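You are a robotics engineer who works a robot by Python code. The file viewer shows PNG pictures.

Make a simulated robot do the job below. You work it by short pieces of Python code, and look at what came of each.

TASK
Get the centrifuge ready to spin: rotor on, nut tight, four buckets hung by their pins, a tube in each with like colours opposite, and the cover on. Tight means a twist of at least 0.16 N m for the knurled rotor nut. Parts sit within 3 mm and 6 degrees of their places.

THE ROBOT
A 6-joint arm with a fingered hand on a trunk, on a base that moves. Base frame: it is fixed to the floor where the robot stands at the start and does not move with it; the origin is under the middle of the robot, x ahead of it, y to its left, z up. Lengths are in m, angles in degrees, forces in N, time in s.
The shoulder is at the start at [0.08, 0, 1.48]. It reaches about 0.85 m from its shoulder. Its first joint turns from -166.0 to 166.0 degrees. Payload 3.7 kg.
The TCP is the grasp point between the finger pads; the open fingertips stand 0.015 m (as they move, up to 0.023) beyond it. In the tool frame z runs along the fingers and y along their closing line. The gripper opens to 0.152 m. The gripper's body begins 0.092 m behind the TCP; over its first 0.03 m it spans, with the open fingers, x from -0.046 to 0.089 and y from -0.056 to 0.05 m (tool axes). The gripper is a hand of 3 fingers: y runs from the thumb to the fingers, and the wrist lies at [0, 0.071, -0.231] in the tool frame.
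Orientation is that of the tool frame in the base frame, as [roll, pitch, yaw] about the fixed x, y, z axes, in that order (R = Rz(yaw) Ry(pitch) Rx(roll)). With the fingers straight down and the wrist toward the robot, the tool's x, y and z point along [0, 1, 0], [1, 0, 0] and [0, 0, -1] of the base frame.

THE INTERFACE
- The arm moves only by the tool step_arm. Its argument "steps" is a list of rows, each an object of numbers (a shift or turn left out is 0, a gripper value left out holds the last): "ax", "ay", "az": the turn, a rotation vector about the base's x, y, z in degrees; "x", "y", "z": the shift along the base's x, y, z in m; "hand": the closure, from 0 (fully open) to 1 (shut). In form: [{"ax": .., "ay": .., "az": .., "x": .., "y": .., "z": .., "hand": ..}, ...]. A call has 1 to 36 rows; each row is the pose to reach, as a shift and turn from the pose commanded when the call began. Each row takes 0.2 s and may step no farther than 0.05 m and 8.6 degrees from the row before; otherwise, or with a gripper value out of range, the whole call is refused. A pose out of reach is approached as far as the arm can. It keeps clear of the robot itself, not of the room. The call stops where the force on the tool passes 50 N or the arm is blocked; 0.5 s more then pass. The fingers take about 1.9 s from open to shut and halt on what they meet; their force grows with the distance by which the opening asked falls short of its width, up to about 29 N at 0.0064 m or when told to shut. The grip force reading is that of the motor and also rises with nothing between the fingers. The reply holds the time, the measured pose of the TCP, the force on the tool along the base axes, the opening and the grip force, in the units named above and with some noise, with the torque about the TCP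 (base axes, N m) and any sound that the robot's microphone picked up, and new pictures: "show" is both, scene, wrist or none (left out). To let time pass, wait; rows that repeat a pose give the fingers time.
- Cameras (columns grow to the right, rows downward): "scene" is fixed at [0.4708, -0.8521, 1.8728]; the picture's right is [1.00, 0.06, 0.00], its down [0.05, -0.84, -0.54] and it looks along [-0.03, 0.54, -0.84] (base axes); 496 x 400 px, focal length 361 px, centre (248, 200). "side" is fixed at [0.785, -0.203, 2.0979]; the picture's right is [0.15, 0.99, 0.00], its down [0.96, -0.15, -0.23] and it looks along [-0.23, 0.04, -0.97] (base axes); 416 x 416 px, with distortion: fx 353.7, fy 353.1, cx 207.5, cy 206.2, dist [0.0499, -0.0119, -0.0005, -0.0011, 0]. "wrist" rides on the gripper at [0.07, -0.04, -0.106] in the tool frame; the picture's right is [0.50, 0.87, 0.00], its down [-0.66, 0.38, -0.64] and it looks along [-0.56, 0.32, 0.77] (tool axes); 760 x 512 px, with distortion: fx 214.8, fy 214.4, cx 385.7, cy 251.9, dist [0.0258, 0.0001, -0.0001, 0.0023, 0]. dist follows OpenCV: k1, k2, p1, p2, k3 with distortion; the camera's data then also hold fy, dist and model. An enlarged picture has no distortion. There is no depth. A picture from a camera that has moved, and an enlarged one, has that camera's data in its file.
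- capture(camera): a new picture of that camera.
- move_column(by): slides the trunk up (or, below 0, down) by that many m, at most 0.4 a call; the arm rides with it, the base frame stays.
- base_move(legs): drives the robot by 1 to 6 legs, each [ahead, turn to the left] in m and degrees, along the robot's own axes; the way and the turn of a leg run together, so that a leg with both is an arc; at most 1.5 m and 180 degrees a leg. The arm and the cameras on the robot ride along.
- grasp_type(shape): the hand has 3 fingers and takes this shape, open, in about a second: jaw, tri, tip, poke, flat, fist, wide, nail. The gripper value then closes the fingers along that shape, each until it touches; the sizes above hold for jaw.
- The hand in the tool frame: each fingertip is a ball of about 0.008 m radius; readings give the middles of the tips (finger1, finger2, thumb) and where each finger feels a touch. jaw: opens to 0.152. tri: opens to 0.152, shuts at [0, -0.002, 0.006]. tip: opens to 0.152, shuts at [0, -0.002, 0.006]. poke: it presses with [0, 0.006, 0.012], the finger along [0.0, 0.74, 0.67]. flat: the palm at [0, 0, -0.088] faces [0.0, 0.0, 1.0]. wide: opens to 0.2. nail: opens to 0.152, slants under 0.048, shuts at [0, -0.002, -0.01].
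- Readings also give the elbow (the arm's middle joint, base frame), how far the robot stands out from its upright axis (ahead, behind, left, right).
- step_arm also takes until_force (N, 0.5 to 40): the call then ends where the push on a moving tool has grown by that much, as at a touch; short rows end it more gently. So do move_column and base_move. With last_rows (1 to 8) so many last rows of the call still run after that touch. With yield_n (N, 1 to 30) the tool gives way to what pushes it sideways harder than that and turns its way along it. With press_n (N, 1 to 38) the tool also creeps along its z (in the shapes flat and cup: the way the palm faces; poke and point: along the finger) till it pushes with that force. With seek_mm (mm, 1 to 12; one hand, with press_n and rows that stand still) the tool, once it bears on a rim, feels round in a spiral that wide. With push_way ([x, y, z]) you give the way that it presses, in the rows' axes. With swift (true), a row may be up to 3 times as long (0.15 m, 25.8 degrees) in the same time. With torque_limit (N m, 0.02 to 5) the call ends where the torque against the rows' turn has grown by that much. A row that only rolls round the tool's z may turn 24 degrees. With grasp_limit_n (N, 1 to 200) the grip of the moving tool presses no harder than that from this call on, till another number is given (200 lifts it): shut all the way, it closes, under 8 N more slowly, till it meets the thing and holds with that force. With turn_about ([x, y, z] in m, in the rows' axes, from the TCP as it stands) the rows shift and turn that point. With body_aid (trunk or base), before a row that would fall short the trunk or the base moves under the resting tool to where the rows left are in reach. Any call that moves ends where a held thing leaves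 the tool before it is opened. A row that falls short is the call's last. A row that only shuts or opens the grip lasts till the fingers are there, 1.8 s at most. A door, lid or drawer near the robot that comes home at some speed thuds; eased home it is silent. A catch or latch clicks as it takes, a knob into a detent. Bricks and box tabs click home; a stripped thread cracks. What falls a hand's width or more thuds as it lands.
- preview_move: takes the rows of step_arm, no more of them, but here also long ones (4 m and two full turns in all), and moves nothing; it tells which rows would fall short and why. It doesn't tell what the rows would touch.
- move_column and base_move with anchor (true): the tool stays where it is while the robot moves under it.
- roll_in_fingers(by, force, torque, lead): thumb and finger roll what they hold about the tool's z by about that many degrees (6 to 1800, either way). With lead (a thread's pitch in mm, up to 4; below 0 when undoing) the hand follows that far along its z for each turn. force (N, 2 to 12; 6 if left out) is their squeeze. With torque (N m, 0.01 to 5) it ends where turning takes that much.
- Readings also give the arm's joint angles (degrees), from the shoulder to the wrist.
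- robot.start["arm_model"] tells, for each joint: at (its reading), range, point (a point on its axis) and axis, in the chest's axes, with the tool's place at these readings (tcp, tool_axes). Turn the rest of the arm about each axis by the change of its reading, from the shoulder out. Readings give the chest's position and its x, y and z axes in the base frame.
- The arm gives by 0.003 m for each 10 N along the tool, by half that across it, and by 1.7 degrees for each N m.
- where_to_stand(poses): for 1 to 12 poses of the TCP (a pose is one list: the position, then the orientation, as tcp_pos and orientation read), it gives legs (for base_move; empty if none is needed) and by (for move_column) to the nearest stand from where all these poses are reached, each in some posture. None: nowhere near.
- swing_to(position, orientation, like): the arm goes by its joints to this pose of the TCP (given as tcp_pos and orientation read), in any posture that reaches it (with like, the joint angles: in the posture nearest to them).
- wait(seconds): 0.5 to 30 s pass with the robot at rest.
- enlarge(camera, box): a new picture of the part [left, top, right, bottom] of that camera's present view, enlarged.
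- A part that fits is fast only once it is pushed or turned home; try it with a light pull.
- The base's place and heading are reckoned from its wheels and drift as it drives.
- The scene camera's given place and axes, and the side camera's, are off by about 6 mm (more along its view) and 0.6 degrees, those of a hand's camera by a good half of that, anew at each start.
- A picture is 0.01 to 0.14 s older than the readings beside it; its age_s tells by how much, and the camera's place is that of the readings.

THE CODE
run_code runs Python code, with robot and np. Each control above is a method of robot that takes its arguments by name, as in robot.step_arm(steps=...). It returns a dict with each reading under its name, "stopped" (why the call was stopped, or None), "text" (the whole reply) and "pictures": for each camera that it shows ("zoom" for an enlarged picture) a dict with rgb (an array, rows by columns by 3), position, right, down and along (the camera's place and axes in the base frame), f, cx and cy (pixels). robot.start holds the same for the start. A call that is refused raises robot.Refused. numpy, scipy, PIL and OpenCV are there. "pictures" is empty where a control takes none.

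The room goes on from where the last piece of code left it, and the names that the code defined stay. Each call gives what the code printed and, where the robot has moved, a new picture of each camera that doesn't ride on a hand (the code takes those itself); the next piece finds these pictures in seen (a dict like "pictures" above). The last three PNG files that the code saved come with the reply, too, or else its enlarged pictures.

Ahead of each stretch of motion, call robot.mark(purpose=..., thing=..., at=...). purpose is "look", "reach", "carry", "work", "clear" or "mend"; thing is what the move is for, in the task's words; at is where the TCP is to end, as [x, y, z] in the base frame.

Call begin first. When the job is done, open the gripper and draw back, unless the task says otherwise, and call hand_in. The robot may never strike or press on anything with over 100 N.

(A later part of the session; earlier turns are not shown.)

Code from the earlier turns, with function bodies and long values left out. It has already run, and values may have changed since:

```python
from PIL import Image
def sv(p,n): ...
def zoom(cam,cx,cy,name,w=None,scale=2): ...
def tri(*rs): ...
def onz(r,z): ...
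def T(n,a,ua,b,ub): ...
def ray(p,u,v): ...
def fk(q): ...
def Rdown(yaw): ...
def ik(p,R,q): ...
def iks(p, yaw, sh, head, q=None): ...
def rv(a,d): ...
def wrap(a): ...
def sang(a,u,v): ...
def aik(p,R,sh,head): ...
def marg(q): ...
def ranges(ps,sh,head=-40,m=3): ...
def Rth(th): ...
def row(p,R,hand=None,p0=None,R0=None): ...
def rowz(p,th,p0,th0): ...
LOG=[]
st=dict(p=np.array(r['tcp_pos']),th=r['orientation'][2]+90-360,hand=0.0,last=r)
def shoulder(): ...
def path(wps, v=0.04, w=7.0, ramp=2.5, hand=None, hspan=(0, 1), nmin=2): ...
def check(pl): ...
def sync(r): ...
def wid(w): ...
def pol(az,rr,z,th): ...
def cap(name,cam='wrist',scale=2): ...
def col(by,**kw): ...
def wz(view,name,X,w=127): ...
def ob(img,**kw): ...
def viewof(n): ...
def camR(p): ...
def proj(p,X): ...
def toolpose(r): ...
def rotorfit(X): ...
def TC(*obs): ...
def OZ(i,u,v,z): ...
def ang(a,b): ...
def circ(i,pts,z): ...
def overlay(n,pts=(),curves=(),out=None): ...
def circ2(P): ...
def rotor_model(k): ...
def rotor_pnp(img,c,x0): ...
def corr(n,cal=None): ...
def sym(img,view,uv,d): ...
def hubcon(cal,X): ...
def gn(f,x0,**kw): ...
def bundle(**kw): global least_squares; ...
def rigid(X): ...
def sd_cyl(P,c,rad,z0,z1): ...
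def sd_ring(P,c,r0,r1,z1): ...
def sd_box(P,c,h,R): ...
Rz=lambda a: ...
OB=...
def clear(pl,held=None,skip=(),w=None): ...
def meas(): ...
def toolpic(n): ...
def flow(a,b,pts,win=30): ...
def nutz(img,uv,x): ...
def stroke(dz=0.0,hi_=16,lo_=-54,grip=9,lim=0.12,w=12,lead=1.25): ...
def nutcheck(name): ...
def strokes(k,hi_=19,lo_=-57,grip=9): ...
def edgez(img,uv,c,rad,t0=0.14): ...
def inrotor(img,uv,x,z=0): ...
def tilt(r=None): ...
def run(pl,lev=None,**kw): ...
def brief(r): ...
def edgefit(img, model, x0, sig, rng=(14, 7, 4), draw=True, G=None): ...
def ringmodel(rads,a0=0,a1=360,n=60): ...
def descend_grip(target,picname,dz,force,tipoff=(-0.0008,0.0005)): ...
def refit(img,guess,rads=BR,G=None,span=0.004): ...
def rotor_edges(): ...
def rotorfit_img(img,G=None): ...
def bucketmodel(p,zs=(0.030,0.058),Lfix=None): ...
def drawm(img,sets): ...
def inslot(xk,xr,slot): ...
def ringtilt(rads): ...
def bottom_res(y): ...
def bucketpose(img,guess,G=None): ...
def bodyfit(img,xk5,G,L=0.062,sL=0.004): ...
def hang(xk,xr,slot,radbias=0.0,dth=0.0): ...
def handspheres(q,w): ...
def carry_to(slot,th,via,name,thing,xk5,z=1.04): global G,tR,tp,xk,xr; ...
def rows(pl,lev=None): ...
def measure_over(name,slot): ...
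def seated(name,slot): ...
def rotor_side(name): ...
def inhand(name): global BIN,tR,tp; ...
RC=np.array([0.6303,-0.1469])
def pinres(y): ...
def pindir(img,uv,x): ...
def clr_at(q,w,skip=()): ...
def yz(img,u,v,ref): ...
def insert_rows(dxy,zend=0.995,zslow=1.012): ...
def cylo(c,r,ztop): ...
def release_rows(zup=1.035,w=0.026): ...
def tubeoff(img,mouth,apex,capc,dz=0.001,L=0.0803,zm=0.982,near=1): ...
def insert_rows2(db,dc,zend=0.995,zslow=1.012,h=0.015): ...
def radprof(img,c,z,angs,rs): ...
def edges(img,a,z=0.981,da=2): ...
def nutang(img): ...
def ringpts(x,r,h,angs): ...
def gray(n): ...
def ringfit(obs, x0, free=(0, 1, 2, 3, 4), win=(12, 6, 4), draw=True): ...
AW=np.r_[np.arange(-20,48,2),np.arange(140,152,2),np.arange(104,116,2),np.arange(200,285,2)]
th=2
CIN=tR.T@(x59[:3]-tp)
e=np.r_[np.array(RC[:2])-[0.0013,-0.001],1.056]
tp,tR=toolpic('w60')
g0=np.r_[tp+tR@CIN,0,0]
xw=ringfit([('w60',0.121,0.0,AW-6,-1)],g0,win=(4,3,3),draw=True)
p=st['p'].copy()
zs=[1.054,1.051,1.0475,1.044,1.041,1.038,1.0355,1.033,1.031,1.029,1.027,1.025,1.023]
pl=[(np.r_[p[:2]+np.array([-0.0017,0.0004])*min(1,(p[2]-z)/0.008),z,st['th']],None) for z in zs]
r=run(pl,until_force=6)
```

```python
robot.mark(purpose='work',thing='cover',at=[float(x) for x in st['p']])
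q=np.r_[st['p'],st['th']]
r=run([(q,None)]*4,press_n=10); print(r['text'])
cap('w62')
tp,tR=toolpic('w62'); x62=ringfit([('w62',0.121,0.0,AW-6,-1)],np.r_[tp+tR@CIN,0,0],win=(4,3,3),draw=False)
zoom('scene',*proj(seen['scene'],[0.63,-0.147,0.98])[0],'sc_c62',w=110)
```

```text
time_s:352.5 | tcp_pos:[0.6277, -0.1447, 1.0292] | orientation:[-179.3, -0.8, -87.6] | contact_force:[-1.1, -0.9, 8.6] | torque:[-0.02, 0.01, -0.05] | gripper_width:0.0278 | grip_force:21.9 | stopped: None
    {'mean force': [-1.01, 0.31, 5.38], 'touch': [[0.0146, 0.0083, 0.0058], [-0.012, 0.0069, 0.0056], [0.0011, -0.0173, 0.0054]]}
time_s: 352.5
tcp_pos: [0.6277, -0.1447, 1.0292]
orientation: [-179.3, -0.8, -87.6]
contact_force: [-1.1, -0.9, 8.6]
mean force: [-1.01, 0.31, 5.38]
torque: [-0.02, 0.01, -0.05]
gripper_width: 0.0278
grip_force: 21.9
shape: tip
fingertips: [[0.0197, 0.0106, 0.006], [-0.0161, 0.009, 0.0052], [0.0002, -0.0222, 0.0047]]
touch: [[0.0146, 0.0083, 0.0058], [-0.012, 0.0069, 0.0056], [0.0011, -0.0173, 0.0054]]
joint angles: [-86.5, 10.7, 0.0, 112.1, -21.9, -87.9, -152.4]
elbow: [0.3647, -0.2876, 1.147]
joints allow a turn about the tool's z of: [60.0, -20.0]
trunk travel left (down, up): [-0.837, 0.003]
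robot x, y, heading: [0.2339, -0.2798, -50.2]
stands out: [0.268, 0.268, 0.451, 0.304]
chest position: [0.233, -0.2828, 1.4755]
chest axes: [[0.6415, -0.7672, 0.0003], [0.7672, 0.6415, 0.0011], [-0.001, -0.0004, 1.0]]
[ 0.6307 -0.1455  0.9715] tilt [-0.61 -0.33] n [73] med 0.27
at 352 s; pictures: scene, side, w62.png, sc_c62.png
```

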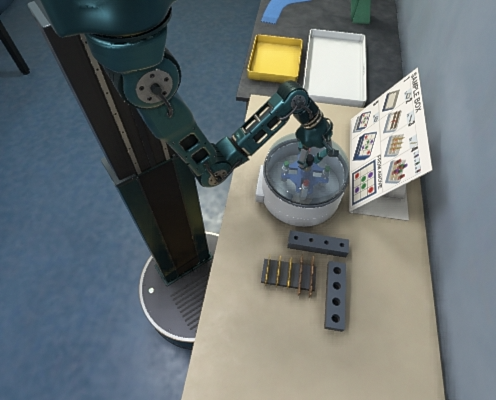

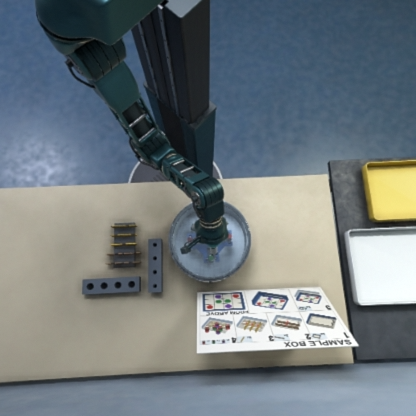

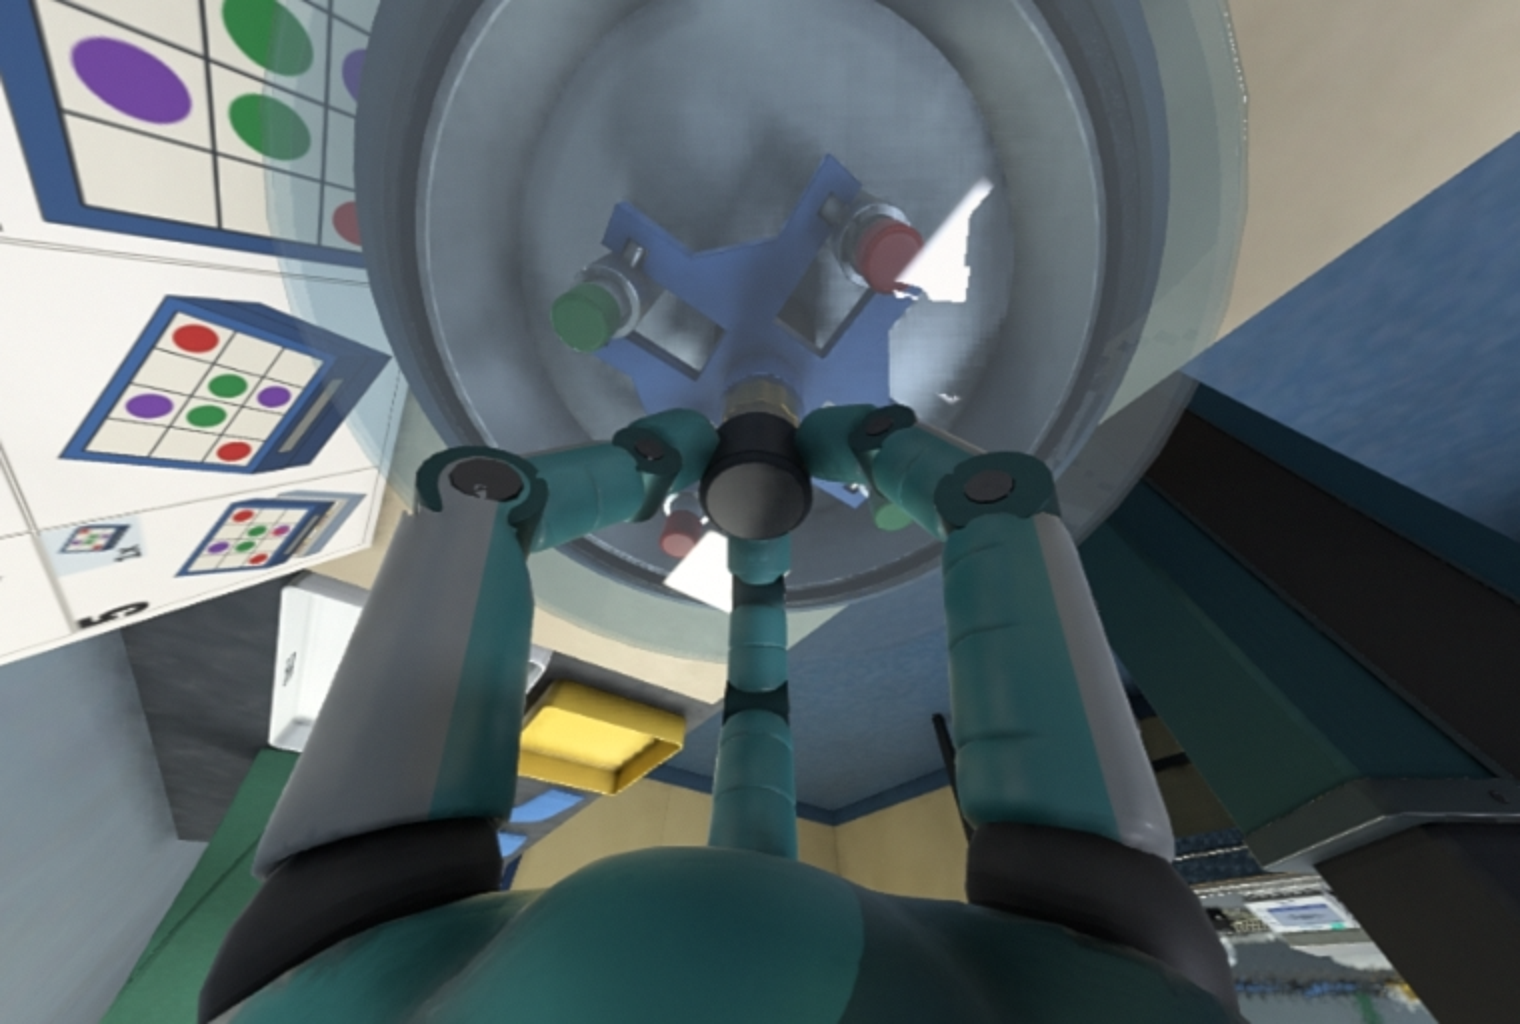

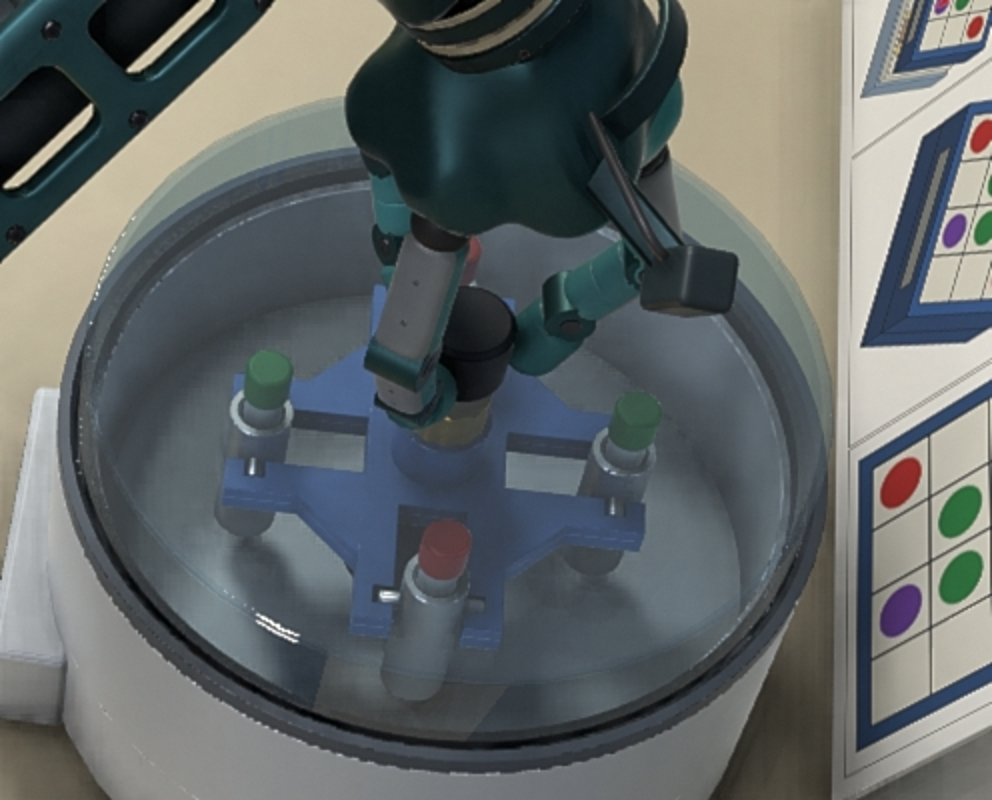

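```python
sh,hd=shoulder(); p=st['p'].copy(); th0=st['th']
OB['knob']=cylo(RC,0.016,1.037); OB['cover']=cylo(RC,0.126,1.014)
pl0=[(np.r_[p+[0,0,0.003],th0],wid(0.046))]
keep=dict(st); st['p']=p+[0,0,0.003]; st['hand']=wid(0.046)
pl1=path([[p[0],p[1],1.068,th0],[p[0],p[1]-0.05,1.088,th0-9],[0.635,-0.39,1.10,-42]],v=0.036,ramp=3,hand=0.0,hspan=(0.25,1))
print(check(pl1),clear(pl1)); c_=clear(pl1); m_=check(pl1)[1]
st.update(keep)
assert m_>4 and all(v[0]>=4 for v in c_.values())
robot.mark(purpose='clear',thing='cover',at=[0.635,-0.39,1.10])
r=run(pl0)
r=run(pl1,lev=(tilt(),2,8)); print(r['text'])
zoom('scene',*proj(seen['scene'],[0.63,-0.147,0.98])[0],'sc_end',w=110)
zoom('side',*proj(seen['side'],[0.63,-0.147,0.99])[0],'si_end',w=100)
```

```text
(11, np.float64(7.7), 8, array([ -54.,   12.,  130.,  -27., -107., -154.])) {'stud': (29, 0), 'nut': (20, 0), 'tF': (27, 0), 'knob': (4, 0), 'cover': (6, 0)}
time_s:353.2 | tcp_pos:[0.6279, -0.1449, 1.0295] | orientation:[-179.6, -0.8, -87.6] | contact_force:[-0.5, 1.1, 2.2] | torque:[0.0, 0.05, -0.06] | gripper_width:0.0313 | grip_force:0.0 | stopped: None
    {'touch': [[0.016, 0.0107, 0.0107], [-0.0146, 0.0094, 0.0099], [-0.0008, -0.0171, 0.0052]]}
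time_s:355.9 | tcp_pos:[0.6341, -0.3904, 1.0966] | orientation:[-179.9, -0.2, -132.2] | contact_force:[-0.3, -0.3, 0.0] | torque:[-0.03, 0.02, 0.0] | gripper_width:0.1189 | grip_force:0.1 | stopped: None
time_s: 355.9
tcp_pos: [0.6341, -0.3904, 1.0966]
orientation: [-179.9, -0.2, -132.2]
contact_force: [-0.3, -0.3, 0.0]
torque: [-0.03, 0.02, 0.0]
gripper_width: 0.1189
grip_force: 0.1
shape: tip
fingertips: [[0.0617, 0.0352, 0.0069], [-0.0623, 0.0357, 0.0071], [0.0005, -0.0711, 0.0067]]
joint angles: [-50.3, 11.5, 0.0, 128.6, -27.0, -106.4, -153.3]
elbow: [0.389, -0.3475, 1.1498]
joints allow a turn about the tool's z of: [20.0, -20.0]
trunk travel left (down, up): [-0.837, 0.003]
robot x, y, heading: [0.2339, -0.2798, -50.2]
stands out: [0.427, 0.268, 0.312, 0.304]
chest position: [0.2335, -0.2833, 1.4754]
chest axes: [[0.6415, -0.7671, 0.0], [0.7671, 0.6415, 0.0], [0.0, 0.0001, 1.0]]
at 356 s; pictures: scene, side, sc_end.png, si_end.png
```

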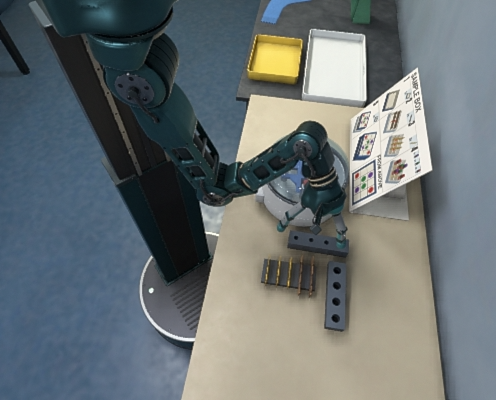

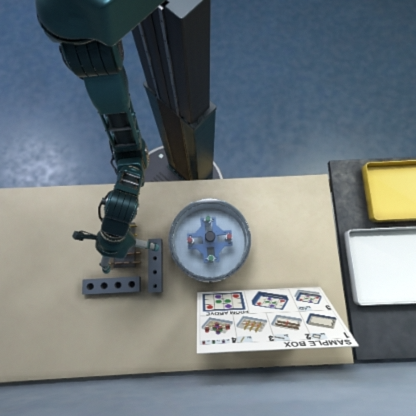

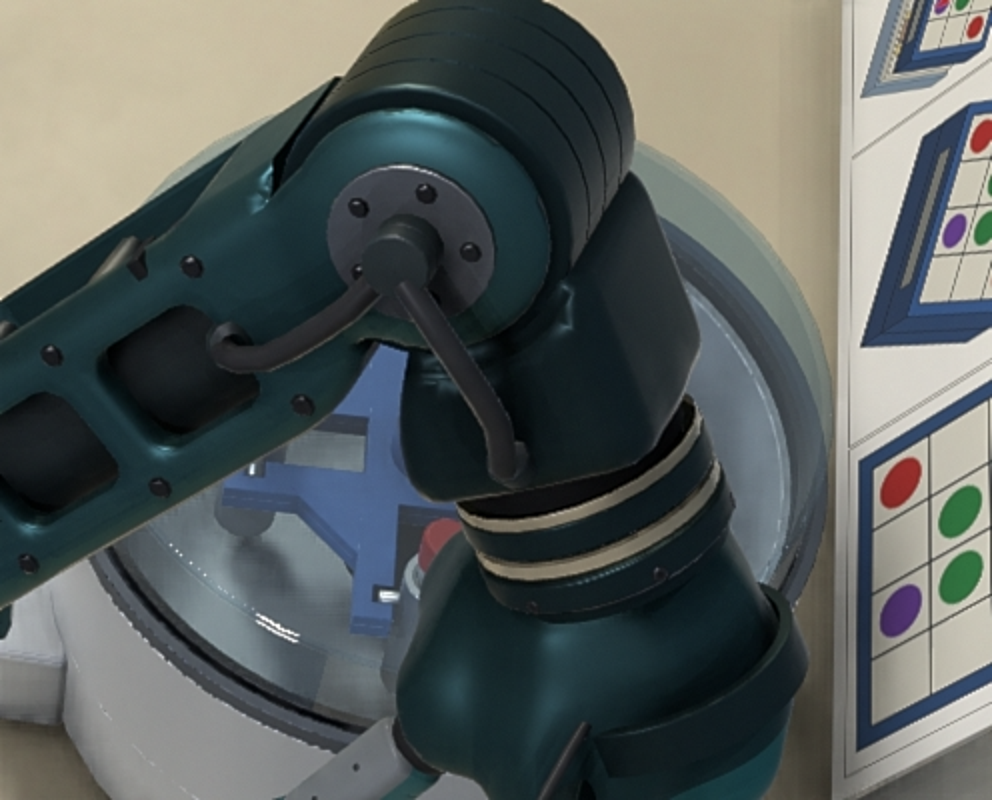

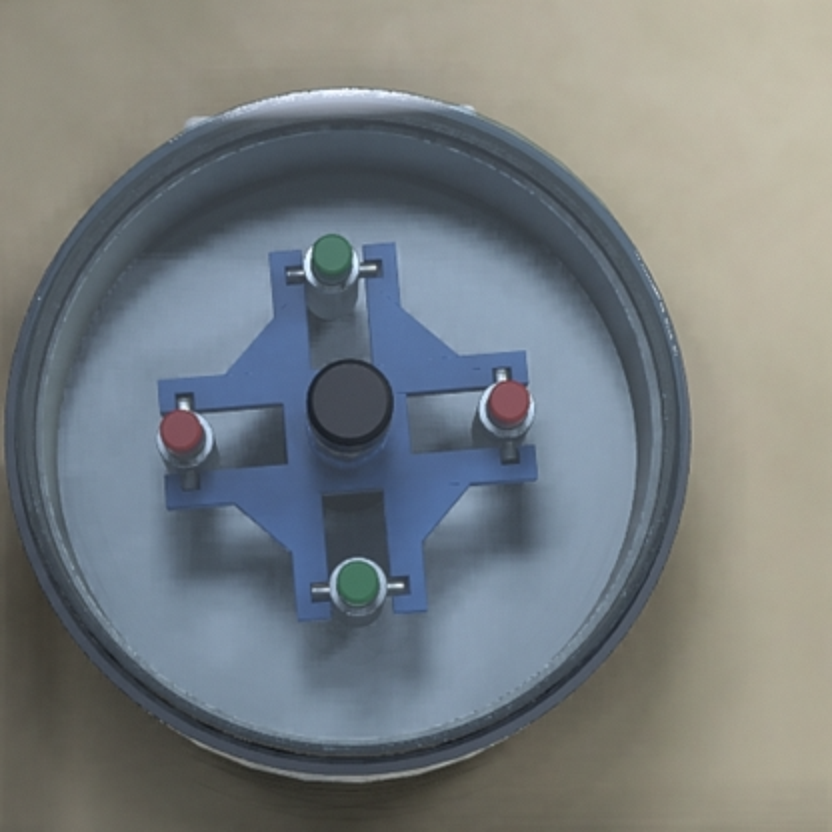

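```python
print('knob',OZ('si_end',350,401,1.0362),'axis',RC)
cap('w63'); wz('w63','w63_c',[0.63,-0.147,0.99],w=330)
a=robot.start['pictures']['side']['rgb']; b=robot.capture(camera='side')['pictures']['side']['rgb']
Image.fromarray(np.hstack([a[150:380],b[150:380]])).resize((1664,460),Image.BICUBIC).save('cmp.png')
d=np.abs(np.array(Image.open('sc_end.png')).astype(float)-np.array(Image.open('sc_c62.png')).astype(float)).mean(2)
Image.fromarray(np.clip(d*4,0,255).astype(np.uint8)).save('diff.png')
print([ (r_['time_s'],r_.get('sound') or r_.get('heard')) for r_ in LOG[-30:] if 'sound' in r_['text'] or 'heard' in r_['text']])
```

```text
knob [ 0.6297 -0.1462  1.0362] axis [ 0.6303 -0.1469]
[]
at 356 s; pictures: w63_c.png, cmp.png, diff.png
```

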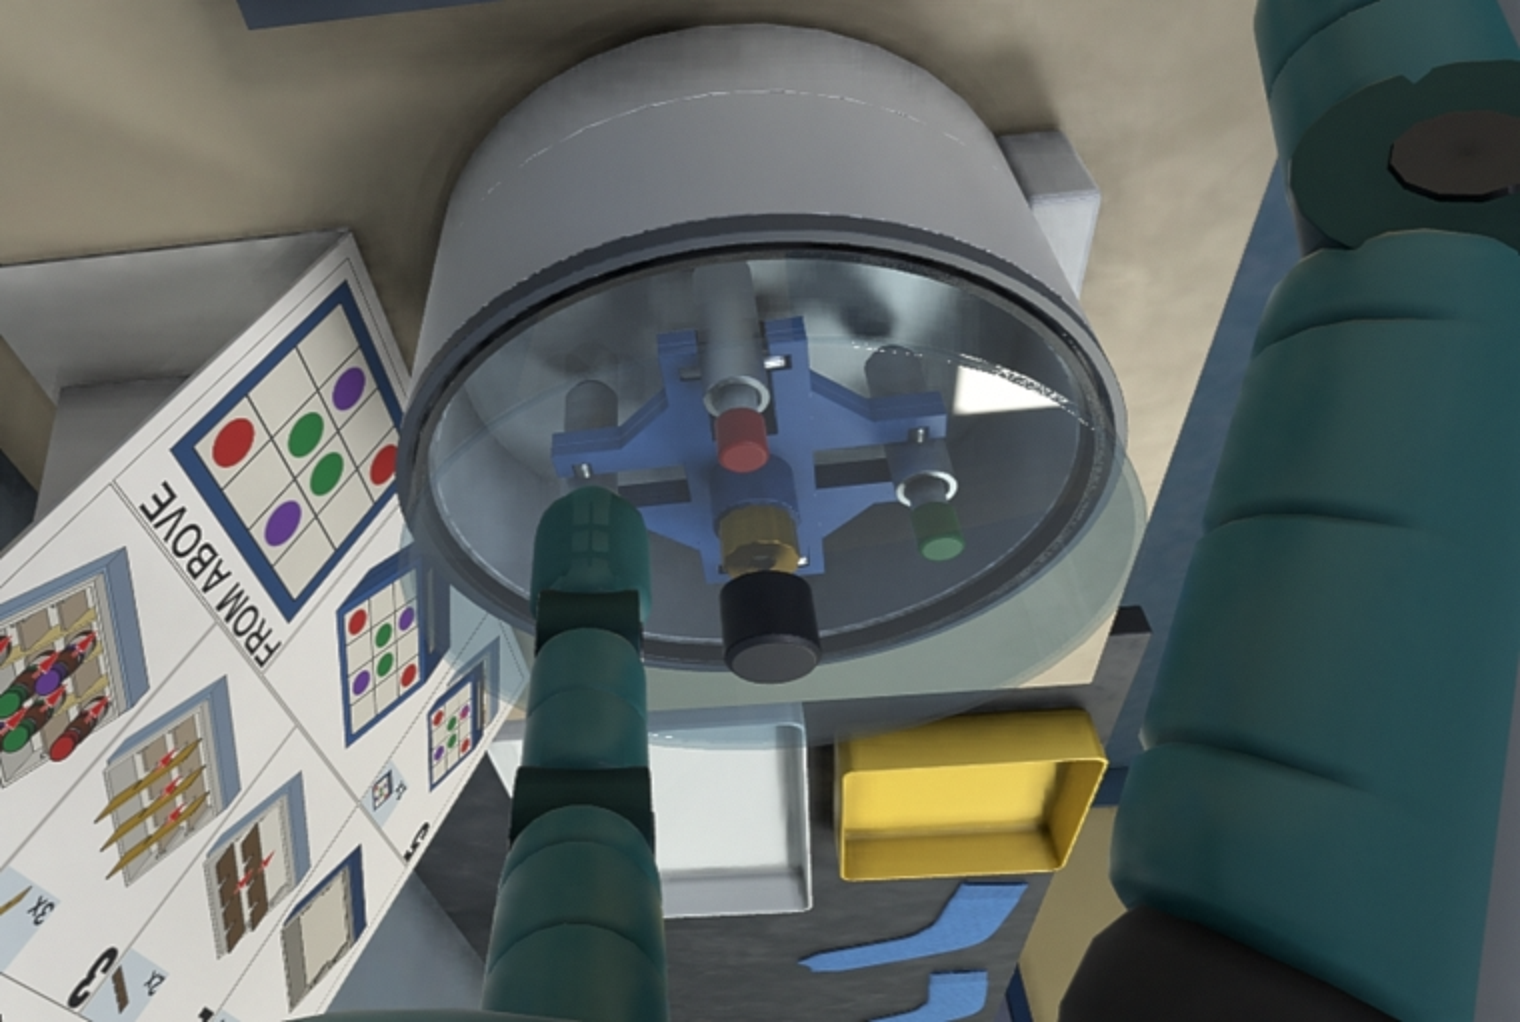

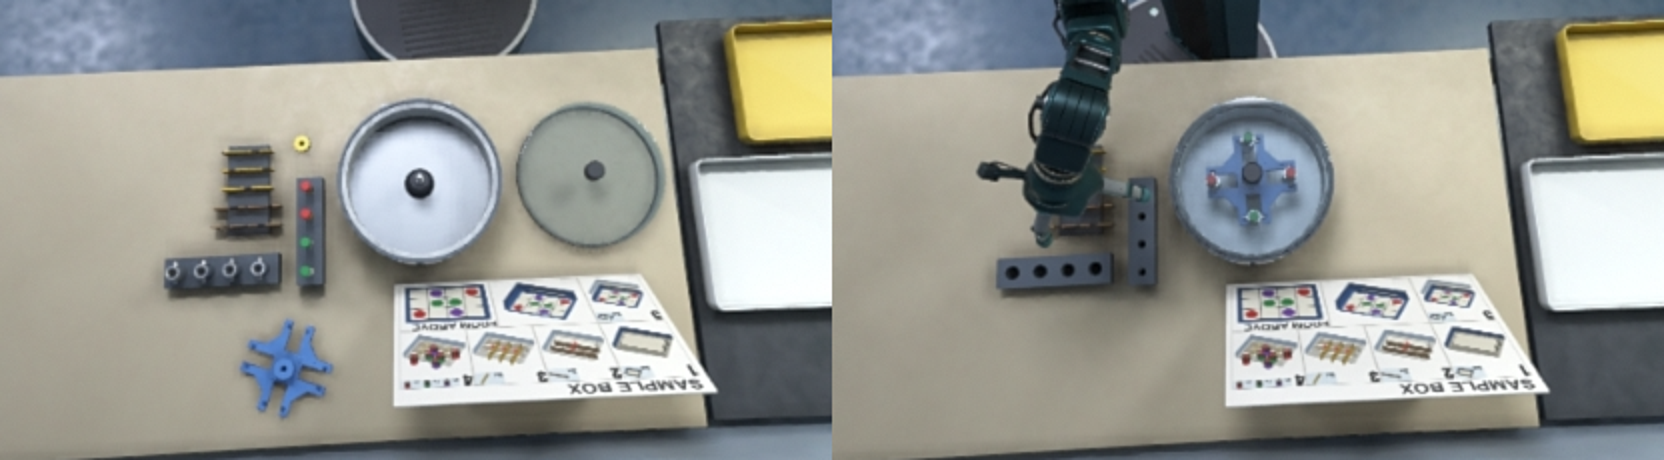

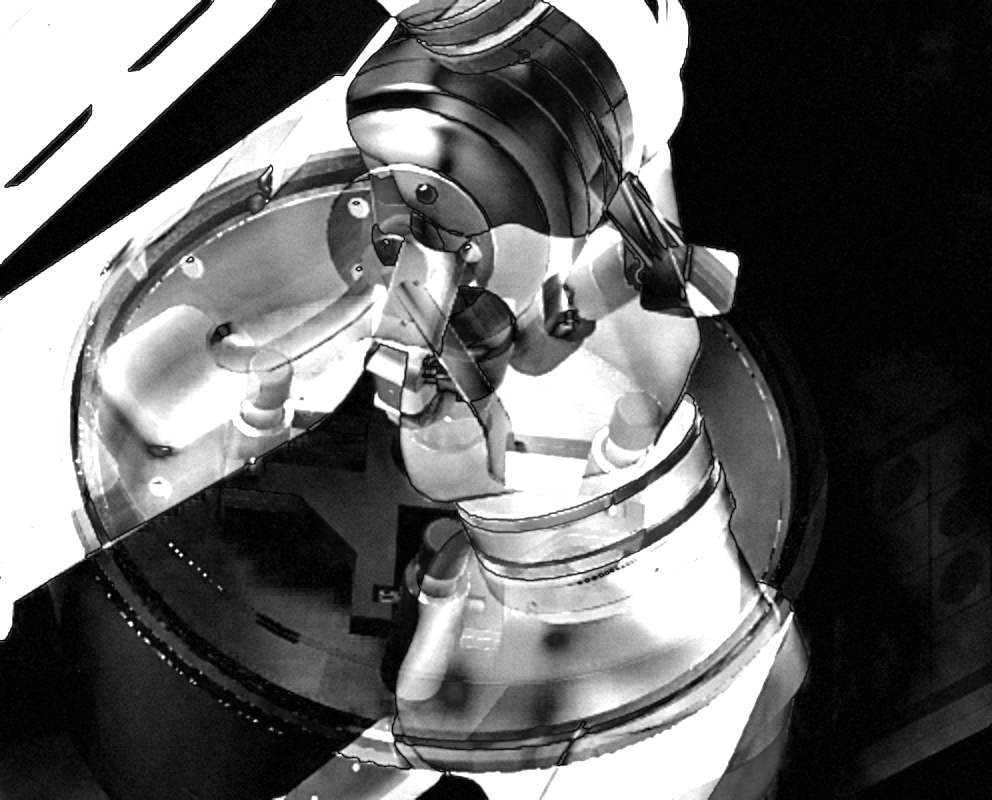

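Request:
hand_in()

```text
Handed in.
```

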